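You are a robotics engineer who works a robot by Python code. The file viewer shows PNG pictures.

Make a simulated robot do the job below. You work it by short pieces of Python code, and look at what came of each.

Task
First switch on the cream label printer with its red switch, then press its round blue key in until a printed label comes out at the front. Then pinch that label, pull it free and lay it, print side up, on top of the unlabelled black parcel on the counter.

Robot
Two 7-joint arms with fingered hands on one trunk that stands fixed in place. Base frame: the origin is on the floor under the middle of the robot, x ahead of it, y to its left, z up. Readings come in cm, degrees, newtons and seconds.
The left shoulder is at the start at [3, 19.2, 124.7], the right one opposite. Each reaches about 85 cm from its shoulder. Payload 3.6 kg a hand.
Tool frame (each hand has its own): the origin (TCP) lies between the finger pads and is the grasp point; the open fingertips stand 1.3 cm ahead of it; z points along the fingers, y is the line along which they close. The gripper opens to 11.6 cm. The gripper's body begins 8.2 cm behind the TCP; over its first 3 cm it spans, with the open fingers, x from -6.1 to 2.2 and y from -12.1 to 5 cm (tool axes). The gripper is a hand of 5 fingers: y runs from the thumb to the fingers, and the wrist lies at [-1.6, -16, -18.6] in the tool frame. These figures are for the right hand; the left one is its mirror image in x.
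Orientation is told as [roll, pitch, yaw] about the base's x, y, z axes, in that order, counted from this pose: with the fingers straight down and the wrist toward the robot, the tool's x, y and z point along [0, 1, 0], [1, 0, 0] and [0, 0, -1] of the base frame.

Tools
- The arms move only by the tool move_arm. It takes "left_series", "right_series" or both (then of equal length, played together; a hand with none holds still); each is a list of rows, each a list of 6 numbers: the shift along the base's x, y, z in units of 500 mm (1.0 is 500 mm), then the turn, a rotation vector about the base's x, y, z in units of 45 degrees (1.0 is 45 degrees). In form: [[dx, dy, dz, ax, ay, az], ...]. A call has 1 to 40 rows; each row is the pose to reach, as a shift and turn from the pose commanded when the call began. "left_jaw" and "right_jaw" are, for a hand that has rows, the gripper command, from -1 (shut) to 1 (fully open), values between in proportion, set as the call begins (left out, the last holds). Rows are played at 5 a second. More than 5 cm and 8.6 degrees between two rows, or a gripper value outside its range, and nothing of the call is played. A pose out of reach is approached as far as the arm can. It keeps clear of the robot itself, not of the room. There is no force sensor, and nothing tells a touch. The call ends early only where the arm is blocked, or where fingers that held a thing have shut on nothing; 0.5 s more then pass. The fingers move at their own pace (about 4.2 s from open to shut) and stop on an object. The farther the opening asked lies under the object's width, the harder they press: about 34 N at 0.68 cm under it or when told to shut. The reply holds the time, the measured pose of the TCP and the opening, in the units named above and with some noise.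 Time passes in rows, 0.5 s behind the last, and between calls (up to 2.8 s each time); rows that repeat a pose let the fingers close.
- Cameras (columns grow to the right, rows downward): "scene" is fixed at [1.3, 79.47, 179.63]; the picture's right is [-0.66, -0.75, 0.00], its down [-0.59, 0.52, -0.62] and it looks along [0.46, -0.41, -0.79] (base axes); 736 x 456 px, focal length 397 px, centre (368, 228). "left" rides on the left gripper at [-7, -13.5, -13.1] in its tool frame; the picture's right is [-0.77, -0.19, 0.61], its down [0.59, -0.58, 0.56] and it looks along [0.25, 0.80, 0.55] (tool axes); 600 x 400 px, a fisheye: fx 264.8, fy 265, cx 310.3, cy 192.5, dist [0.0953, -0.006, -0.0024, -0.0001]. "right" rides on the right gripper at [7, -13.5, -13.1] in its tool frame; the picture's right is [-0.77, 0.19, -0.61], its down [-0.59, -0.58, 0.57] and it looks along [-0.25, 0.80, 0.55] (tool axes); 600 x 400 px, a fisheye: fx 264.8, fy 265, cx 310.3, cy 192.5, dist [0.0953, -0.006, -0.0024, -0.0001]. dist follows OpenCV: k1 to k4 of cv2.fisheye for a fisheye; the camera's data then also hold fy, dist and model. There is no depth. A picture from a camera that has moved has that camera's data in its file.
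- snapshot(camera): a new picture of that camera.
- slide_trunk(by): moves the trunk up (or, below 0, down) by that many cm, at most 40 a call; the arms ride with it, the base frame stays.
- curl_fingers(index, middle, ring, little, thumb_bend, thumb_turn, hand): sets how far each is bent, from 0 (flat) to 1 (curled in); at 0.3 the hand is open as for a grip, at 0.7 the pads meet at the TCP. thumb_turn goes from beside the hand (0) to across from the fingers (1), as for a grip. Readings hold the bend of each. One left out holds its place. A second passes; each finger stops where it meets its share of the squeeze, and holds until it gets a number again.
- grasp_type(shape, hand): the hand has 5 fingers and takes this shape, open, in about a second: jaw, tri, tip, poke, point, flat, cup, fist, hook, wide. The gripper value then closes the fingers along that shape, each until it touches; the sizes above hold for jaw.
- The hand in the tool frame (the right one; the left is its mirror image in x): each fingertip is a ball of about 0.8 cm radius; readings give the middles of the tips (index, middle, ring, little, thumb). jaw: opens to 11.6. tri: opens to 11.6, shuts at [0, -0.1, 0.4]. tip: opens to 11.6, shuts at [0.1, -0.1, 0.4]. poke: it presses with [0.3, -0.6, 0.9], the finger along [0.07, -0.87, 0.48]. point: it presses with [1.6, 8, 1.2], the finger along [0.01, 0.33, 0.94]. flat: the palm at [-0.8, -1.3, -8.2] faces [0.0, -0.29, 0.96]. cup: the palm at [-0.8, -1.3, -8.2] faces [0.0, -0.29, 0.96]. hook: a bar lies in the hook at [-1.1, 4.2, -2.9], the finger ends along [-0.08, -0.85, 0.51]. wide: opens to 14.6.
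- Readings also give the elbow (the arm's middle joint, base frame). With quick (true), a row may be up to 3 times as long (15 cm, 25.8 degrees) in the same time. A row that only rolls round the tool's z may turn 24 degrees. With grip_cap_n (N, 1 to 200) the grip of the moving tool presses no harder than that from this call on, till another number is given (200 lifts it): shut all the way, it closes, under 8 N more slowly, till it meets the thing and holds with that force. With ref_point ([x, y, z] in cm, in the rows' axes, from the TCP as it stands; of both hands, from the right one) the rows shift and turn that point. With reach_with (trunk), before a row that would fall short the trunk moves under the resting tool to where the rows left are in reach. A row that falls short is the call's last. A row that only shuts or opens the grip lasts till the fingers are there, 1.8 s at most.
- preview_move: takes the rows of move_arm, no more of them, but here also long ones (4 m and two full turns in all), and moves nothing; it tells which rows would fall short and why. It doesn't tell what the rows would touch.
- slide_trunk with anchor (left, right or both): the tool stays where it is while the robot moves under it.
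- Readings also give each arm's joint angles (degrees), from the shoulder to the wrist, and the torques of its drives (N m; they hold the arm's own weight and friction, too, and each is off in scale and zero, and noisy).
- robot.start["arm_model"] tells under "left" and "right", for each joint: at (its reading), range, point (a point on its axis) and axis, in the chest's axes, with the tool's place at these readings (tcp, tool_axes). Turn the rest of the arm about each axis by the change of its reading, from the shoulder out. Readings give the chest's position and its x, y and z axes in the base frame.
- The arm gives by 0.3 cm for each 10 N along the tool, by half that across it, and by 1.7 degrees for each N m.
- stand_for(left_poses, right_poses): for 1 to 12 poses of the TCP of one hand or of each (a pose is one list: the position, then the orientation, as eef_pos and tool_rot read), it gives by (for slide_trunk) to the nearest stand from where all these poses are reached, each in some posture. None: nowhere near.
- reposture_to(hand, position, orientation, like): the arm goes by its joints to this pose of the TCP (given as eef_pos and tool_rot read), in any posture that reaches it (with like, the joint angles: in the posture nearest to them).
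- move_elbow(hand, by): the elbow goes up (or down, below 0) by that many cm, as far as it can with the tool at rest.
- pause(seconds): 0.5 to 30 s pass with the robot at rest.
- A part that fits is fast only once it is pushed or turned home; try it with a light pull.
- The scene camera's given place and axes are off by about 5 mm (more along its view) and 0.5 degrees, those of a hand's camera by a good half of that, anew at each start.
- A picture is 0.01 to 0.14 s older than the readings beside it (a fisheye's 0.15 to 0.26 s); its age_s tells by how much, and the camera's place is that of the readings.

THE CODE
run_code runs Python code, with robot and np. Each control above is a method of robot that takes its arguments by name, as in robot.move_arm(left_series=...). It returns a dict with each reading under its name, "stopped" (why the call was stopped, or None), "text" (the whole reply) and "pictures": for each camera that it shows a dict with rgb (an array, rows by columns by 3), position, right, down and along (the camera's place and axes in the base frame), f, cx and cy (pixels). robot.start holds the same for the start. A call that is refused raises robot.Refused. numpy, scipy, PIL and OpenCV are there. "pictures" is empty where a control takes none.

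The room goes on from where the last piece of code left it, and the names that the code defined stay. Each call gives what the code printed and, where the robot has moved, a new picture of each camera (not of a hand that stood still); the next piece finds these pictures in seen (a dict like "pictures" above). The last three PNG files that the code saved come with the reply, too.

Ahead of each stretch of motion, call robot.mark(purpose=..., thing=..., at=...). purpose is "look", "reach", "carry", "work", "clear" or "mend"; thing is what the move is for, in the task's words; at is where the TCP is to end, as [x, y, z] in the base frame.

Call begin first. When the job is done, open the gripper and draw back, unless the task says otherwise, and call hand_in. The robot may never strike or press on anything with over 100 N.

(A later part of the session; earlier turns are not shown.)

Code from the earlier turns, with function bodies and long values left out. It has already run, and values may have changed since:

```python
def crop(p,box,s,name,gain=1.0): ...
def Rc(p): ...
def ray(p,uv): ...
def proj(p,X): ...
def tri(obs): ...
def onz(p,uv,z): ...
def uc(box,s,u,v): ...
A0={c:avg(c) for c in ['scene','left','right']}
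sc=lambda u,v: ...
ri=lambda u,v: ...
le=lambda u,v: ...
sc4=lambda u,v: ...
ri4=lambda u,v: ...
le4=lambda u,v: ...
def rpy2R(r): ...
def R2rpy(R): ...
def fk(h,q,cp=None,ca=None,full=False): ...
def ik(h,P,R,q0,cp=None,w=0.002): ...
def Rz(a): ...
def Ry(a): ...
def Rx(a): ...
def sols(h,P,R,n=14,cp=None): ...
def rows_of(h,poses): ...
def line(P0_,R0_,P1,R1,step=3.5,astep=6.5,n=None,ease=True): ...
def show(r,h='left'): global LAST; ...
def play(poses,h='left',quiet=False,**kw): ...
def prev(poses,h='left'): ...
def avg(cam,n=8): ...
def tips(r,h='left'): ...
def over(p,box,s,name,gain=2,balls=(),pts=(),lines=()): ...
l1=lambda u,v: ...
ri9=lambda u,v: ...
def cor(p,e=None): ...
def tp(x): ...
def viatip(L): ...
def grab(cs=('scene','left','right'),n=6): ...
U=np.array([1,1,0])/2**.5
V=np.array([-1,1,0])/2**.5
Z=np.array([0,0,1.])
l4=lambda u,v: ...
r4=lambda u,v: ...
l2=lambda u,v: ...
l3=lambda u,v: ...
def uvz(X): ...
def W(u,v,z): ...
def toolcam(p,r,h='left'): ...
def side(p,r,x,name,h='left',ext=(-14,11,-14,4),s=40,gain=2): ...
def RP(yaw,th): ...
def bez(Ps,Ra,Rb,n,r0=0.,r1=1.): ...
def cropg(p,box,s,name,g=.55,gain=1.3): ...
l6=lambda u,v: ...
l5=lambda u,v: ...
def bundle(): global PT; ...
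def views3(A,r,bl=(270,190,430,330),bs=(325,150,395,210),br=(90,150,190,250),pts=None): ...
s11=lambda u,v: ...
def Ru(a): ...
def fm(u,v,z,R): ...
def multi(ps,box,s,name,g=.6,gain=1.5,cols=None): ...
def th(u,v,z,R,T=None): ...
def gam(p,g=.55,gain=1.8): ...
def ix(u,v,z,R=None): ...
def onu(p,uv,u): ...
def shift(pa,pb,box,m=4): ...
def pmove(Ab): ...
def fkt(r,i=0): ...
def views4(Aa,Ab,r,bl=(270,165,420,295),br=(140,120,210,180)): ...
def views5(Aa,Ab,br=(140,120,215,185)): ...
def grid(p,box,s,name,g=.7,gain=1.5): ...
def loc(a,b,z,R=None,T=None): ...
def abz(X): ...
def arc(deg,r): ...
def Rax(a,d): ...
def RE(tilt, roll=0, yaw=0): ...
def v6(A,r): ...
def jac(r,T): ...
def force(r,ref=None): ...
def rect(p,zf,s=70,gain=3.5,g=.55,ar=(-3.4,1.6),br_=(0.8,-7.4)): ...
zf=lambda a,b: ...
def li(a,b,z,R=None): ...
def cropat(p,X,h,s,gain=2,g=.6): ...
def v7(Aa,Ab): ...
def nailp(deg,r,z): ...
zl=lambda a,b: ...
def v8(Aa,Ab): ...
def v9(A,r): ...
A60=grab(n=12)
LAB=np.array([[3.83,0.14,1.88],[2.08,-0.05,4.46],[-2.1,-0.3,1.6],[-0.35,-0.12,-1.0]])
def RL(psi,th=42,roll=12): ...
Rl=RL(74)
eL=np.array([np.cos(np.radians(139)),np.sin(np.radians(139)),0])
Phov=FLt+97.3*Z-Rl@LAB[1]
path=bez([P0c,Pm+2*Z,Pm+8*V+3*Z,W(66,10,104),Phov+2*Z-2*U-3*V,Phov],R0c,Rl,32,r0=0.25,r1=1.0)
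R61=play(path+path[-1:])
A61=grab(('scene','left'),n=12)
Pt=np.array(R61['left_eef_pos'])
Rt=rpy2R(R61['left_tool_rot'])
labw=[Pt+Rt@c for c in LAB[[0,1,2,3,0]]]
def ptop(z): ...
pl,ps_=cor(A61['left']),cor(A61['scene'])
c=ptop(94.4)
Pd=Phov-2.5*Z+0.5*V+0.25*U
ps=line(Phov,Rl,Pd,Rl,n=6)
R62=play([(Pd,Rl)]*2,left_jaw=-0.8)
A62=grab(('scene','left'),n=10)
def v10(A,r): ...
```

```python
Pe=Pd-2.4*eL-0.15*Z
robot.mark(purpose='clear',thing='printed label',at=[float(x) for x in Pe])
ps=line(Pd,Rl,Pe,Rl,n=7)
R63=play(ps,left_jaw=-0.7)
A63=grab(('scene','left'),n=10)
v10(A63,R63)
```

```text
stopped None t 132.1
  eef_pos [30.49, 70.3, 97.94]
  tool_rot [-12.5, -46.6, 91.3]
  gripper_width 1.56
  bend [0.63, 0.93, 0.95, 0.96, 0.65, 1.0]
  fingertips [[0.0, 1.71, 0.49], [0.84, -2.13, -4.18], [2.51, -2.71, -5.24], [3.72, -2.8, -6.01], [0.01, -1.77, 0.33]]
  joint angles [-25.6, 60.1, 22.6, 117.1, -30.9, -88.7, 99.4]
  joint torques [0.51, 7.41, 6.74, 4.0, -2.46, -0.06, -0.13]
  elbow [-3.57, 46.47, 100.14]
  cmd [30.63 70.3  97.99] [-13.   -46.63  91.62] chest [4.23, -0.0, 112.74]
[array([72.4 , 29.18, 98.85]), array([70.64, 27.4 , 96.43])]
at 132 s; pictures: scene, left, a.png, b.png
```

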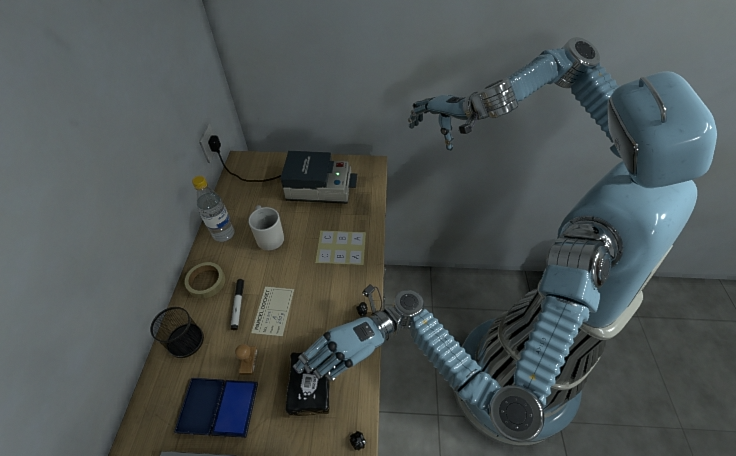

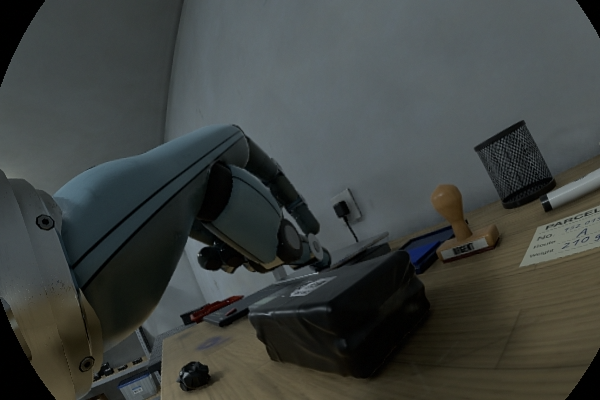

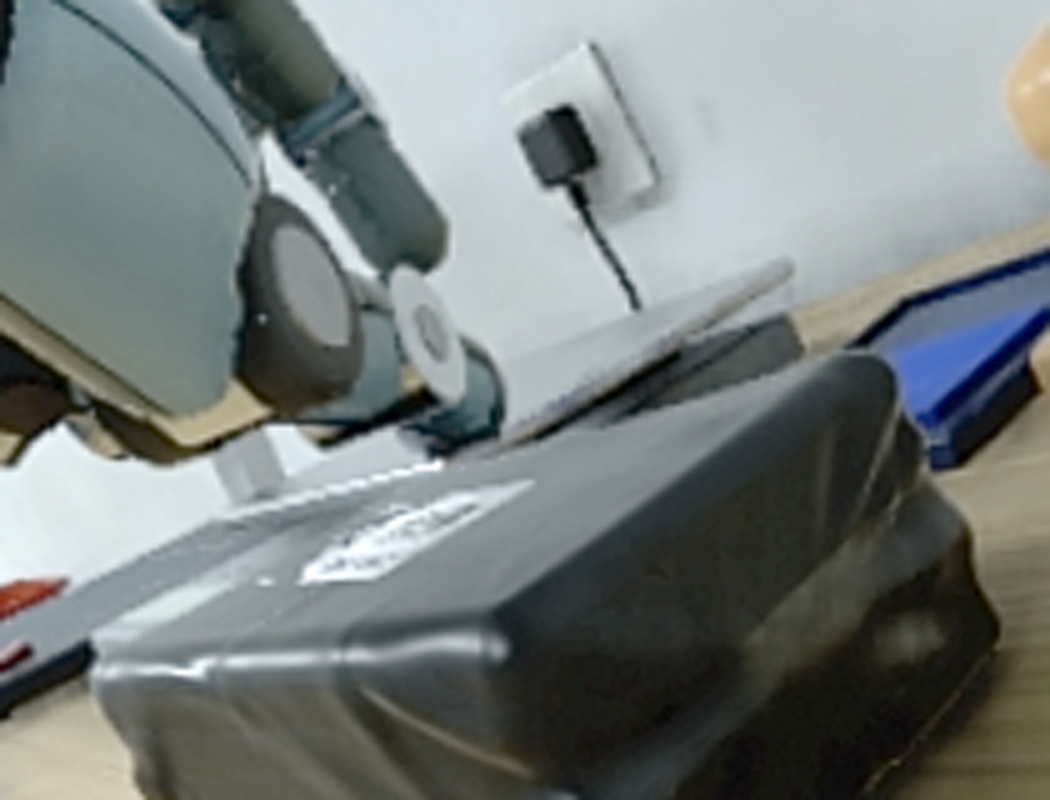

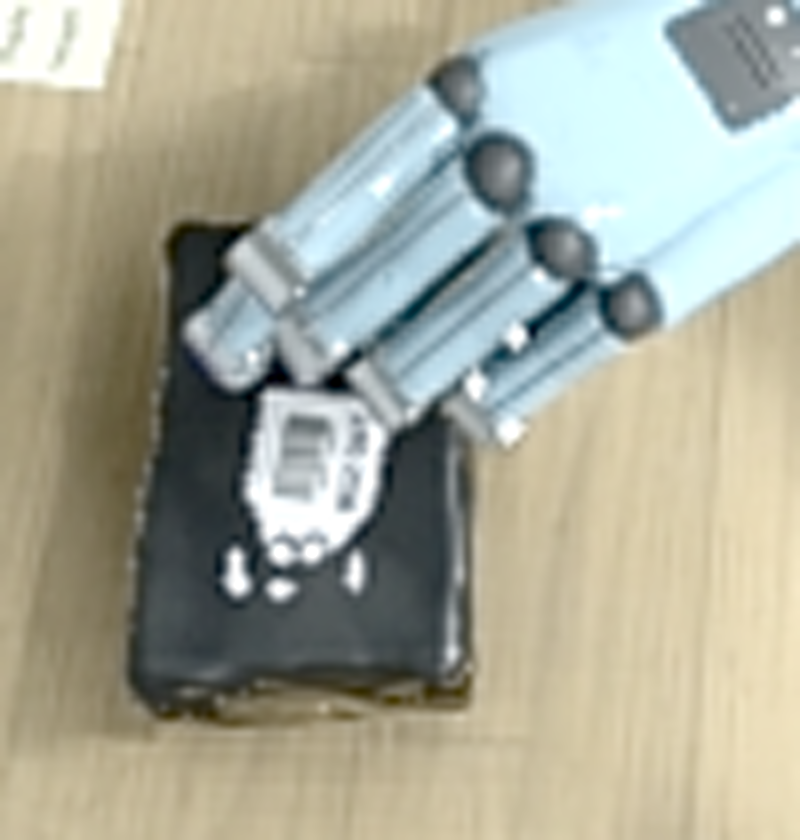

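```python
Pf=Pe+12*Z-3*U-9*V
path=[(Pe+0.7*Z,Rl),(Pe+1.9*Z-0.1*V,Rl)]
for s in np.linspace(0,1,9)[1:]:
    t=np.sin(s*np.pi/2);a_,b_,c_=path[1][0],Pe+7*Z-1*V,Pf
    path.append(((1-t)**2*a_+2*t*(1-t)*b_+t*t*c_,Rl))
robot.mark(purpose='clear',thing='printed label',at=[float(x) for x in Pf])
R64=play(path,left_jaw=1)
A64=grab(n=10);pmove(A64)
over(gam(A64['left'],.6,1.8),(200,250,440,400),5,'a.png',gain=1)
multi([A0['scene'],A64['scene']],(270,335,345,430),8,'b.png',g=.6,gain=2)
multi([A0['scene'],A64['scene']],(100,130,400,456),2.6,'c.png',g=.7,gain=1.6)
```

```text
stopped None t 134.4
  eef_pos [34.77, 61.78, 109.95]
  tool_rot [-12.6, -46.6, 91.3]
  gripper_width 11.62
  bend [0.3, 0.92, 0.95, 0.96, 0.3, 0.97]
  fingertips [[-0.04, 6.61, 0.47], [1.01, -1.97, -4.11], [2.51, -2.71, -5.24], [3.72, -2.8, -6.01], [0.01, -6.67, 0.43]]
  joint angles [-10.3, 70.8, 24.6, 131.4, -21.6, -110.3, 79.8]
  joint torques [2.66, 7.9, 6.45, 2.38, -2.27, 0.62, -0.11]
  elbow [4.02, 49.38, 103.51]
  cmd [ 34.88  61.81 109.99] [-13.   -46.63  91.62] chest [4.22, -0.0, 112.75]
[ 70.64 -30.02  96.5 ] [-0.09  0.16  0.  ] 0.97
[ 79.98 -30.49  99.3 ] [-0.06  0.16  0.  ] 0.95
[ 85.24 -26.55  91.  ] [-0.03 -0.05  0.  ] 0.98
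[ 69.75 -24.98  91.  ] [-0.17  0.15  0.  ] 0.93
at 134 s; pictures: scene, left, a.png, b.png, c.png
```

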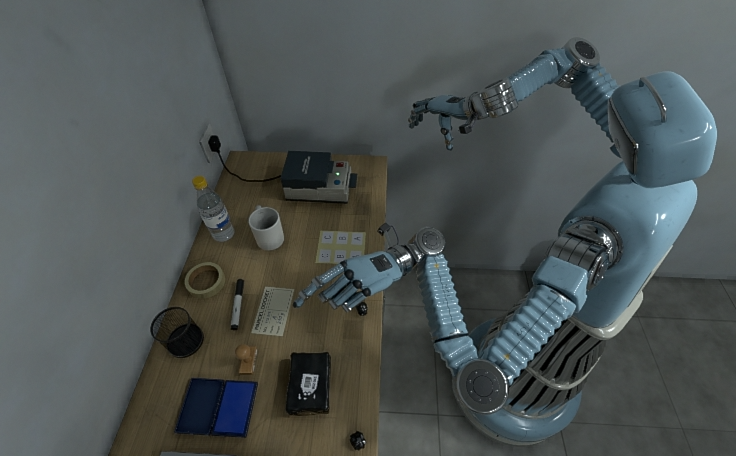

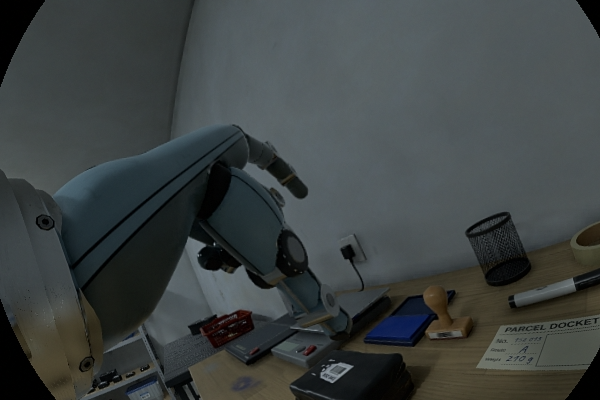

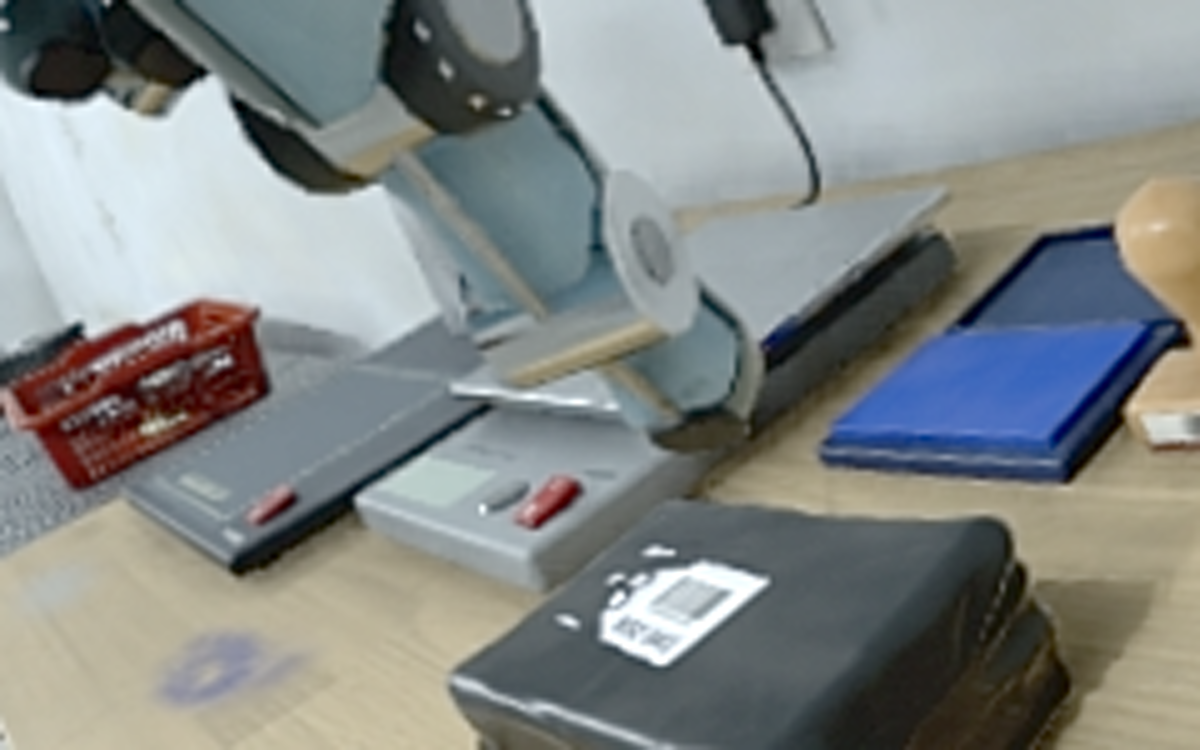

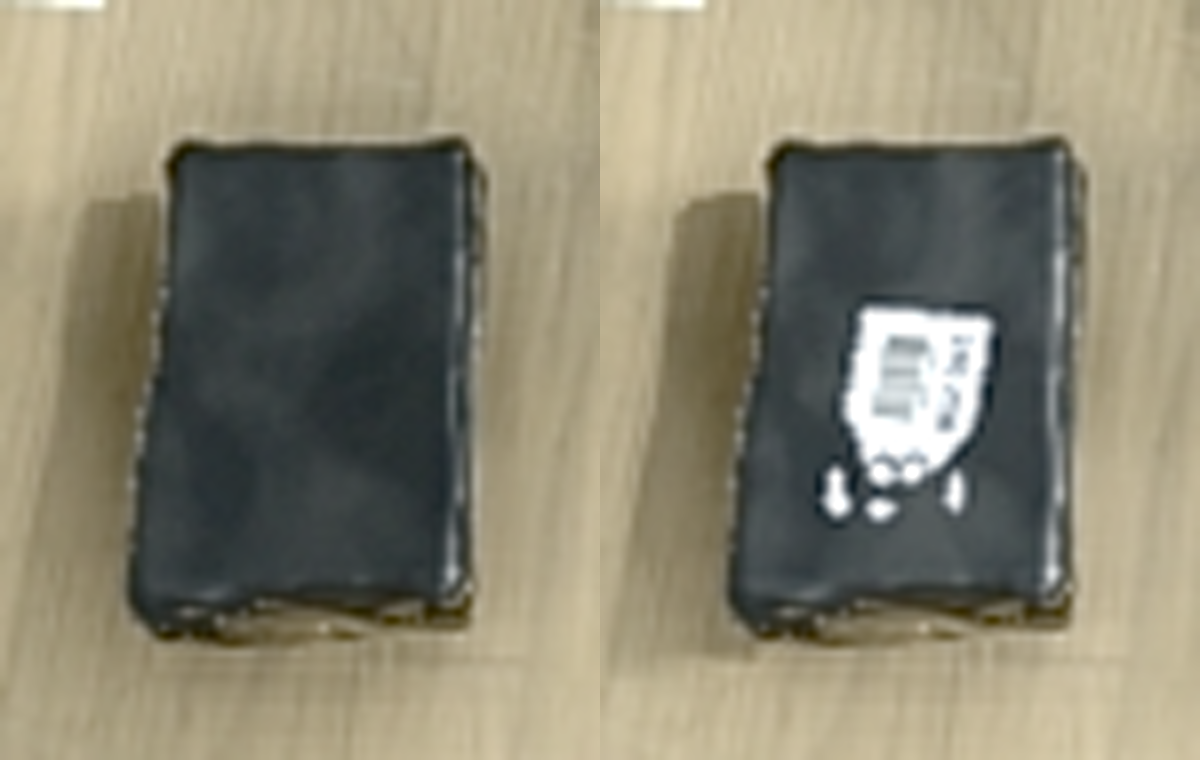

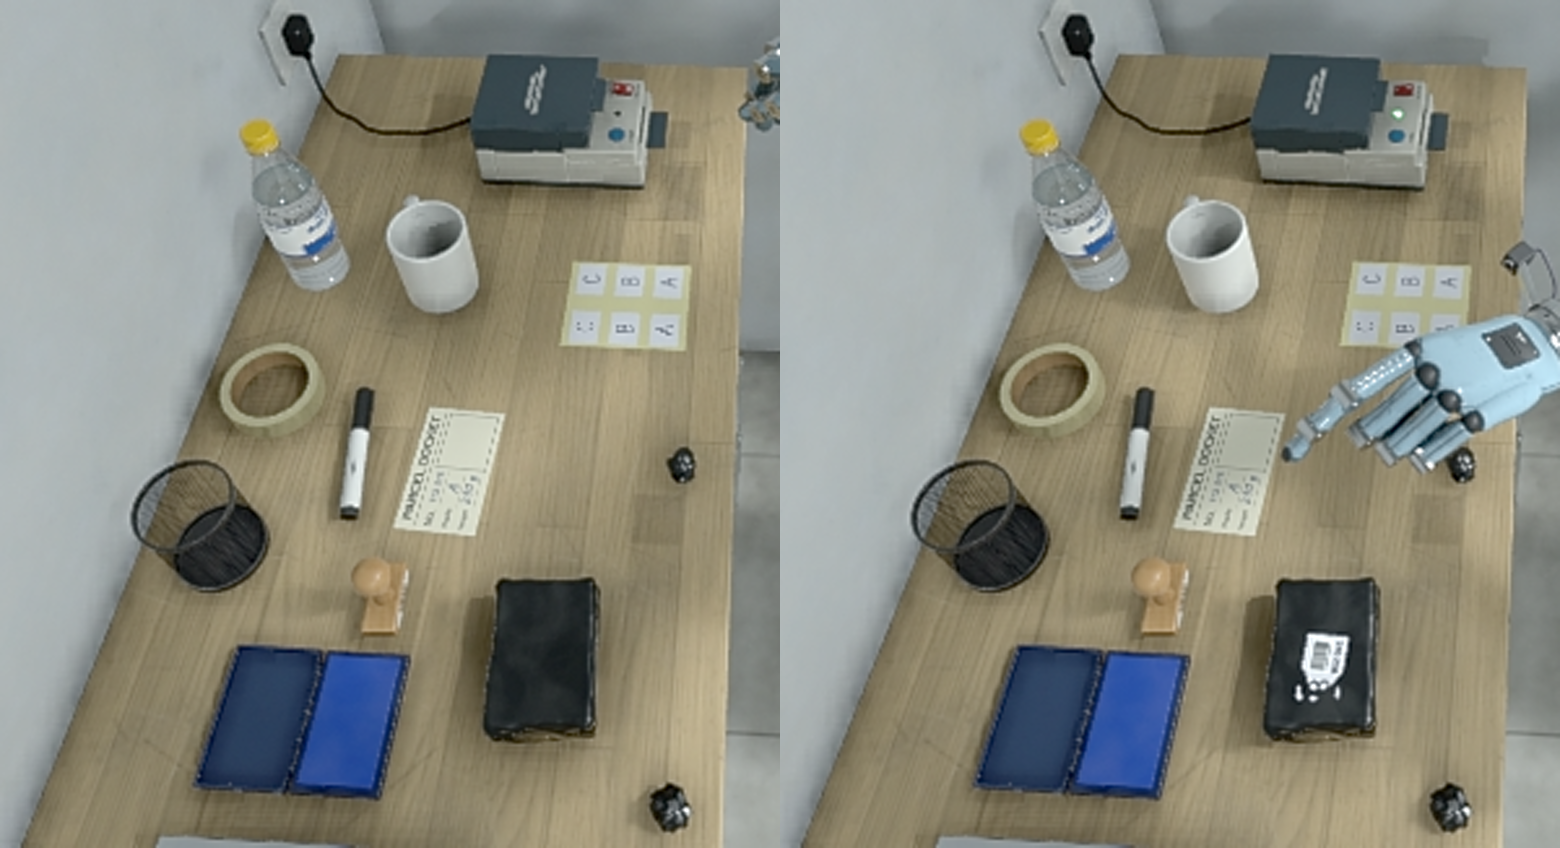

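Request:
hand_in()

```text
Handed in.
```

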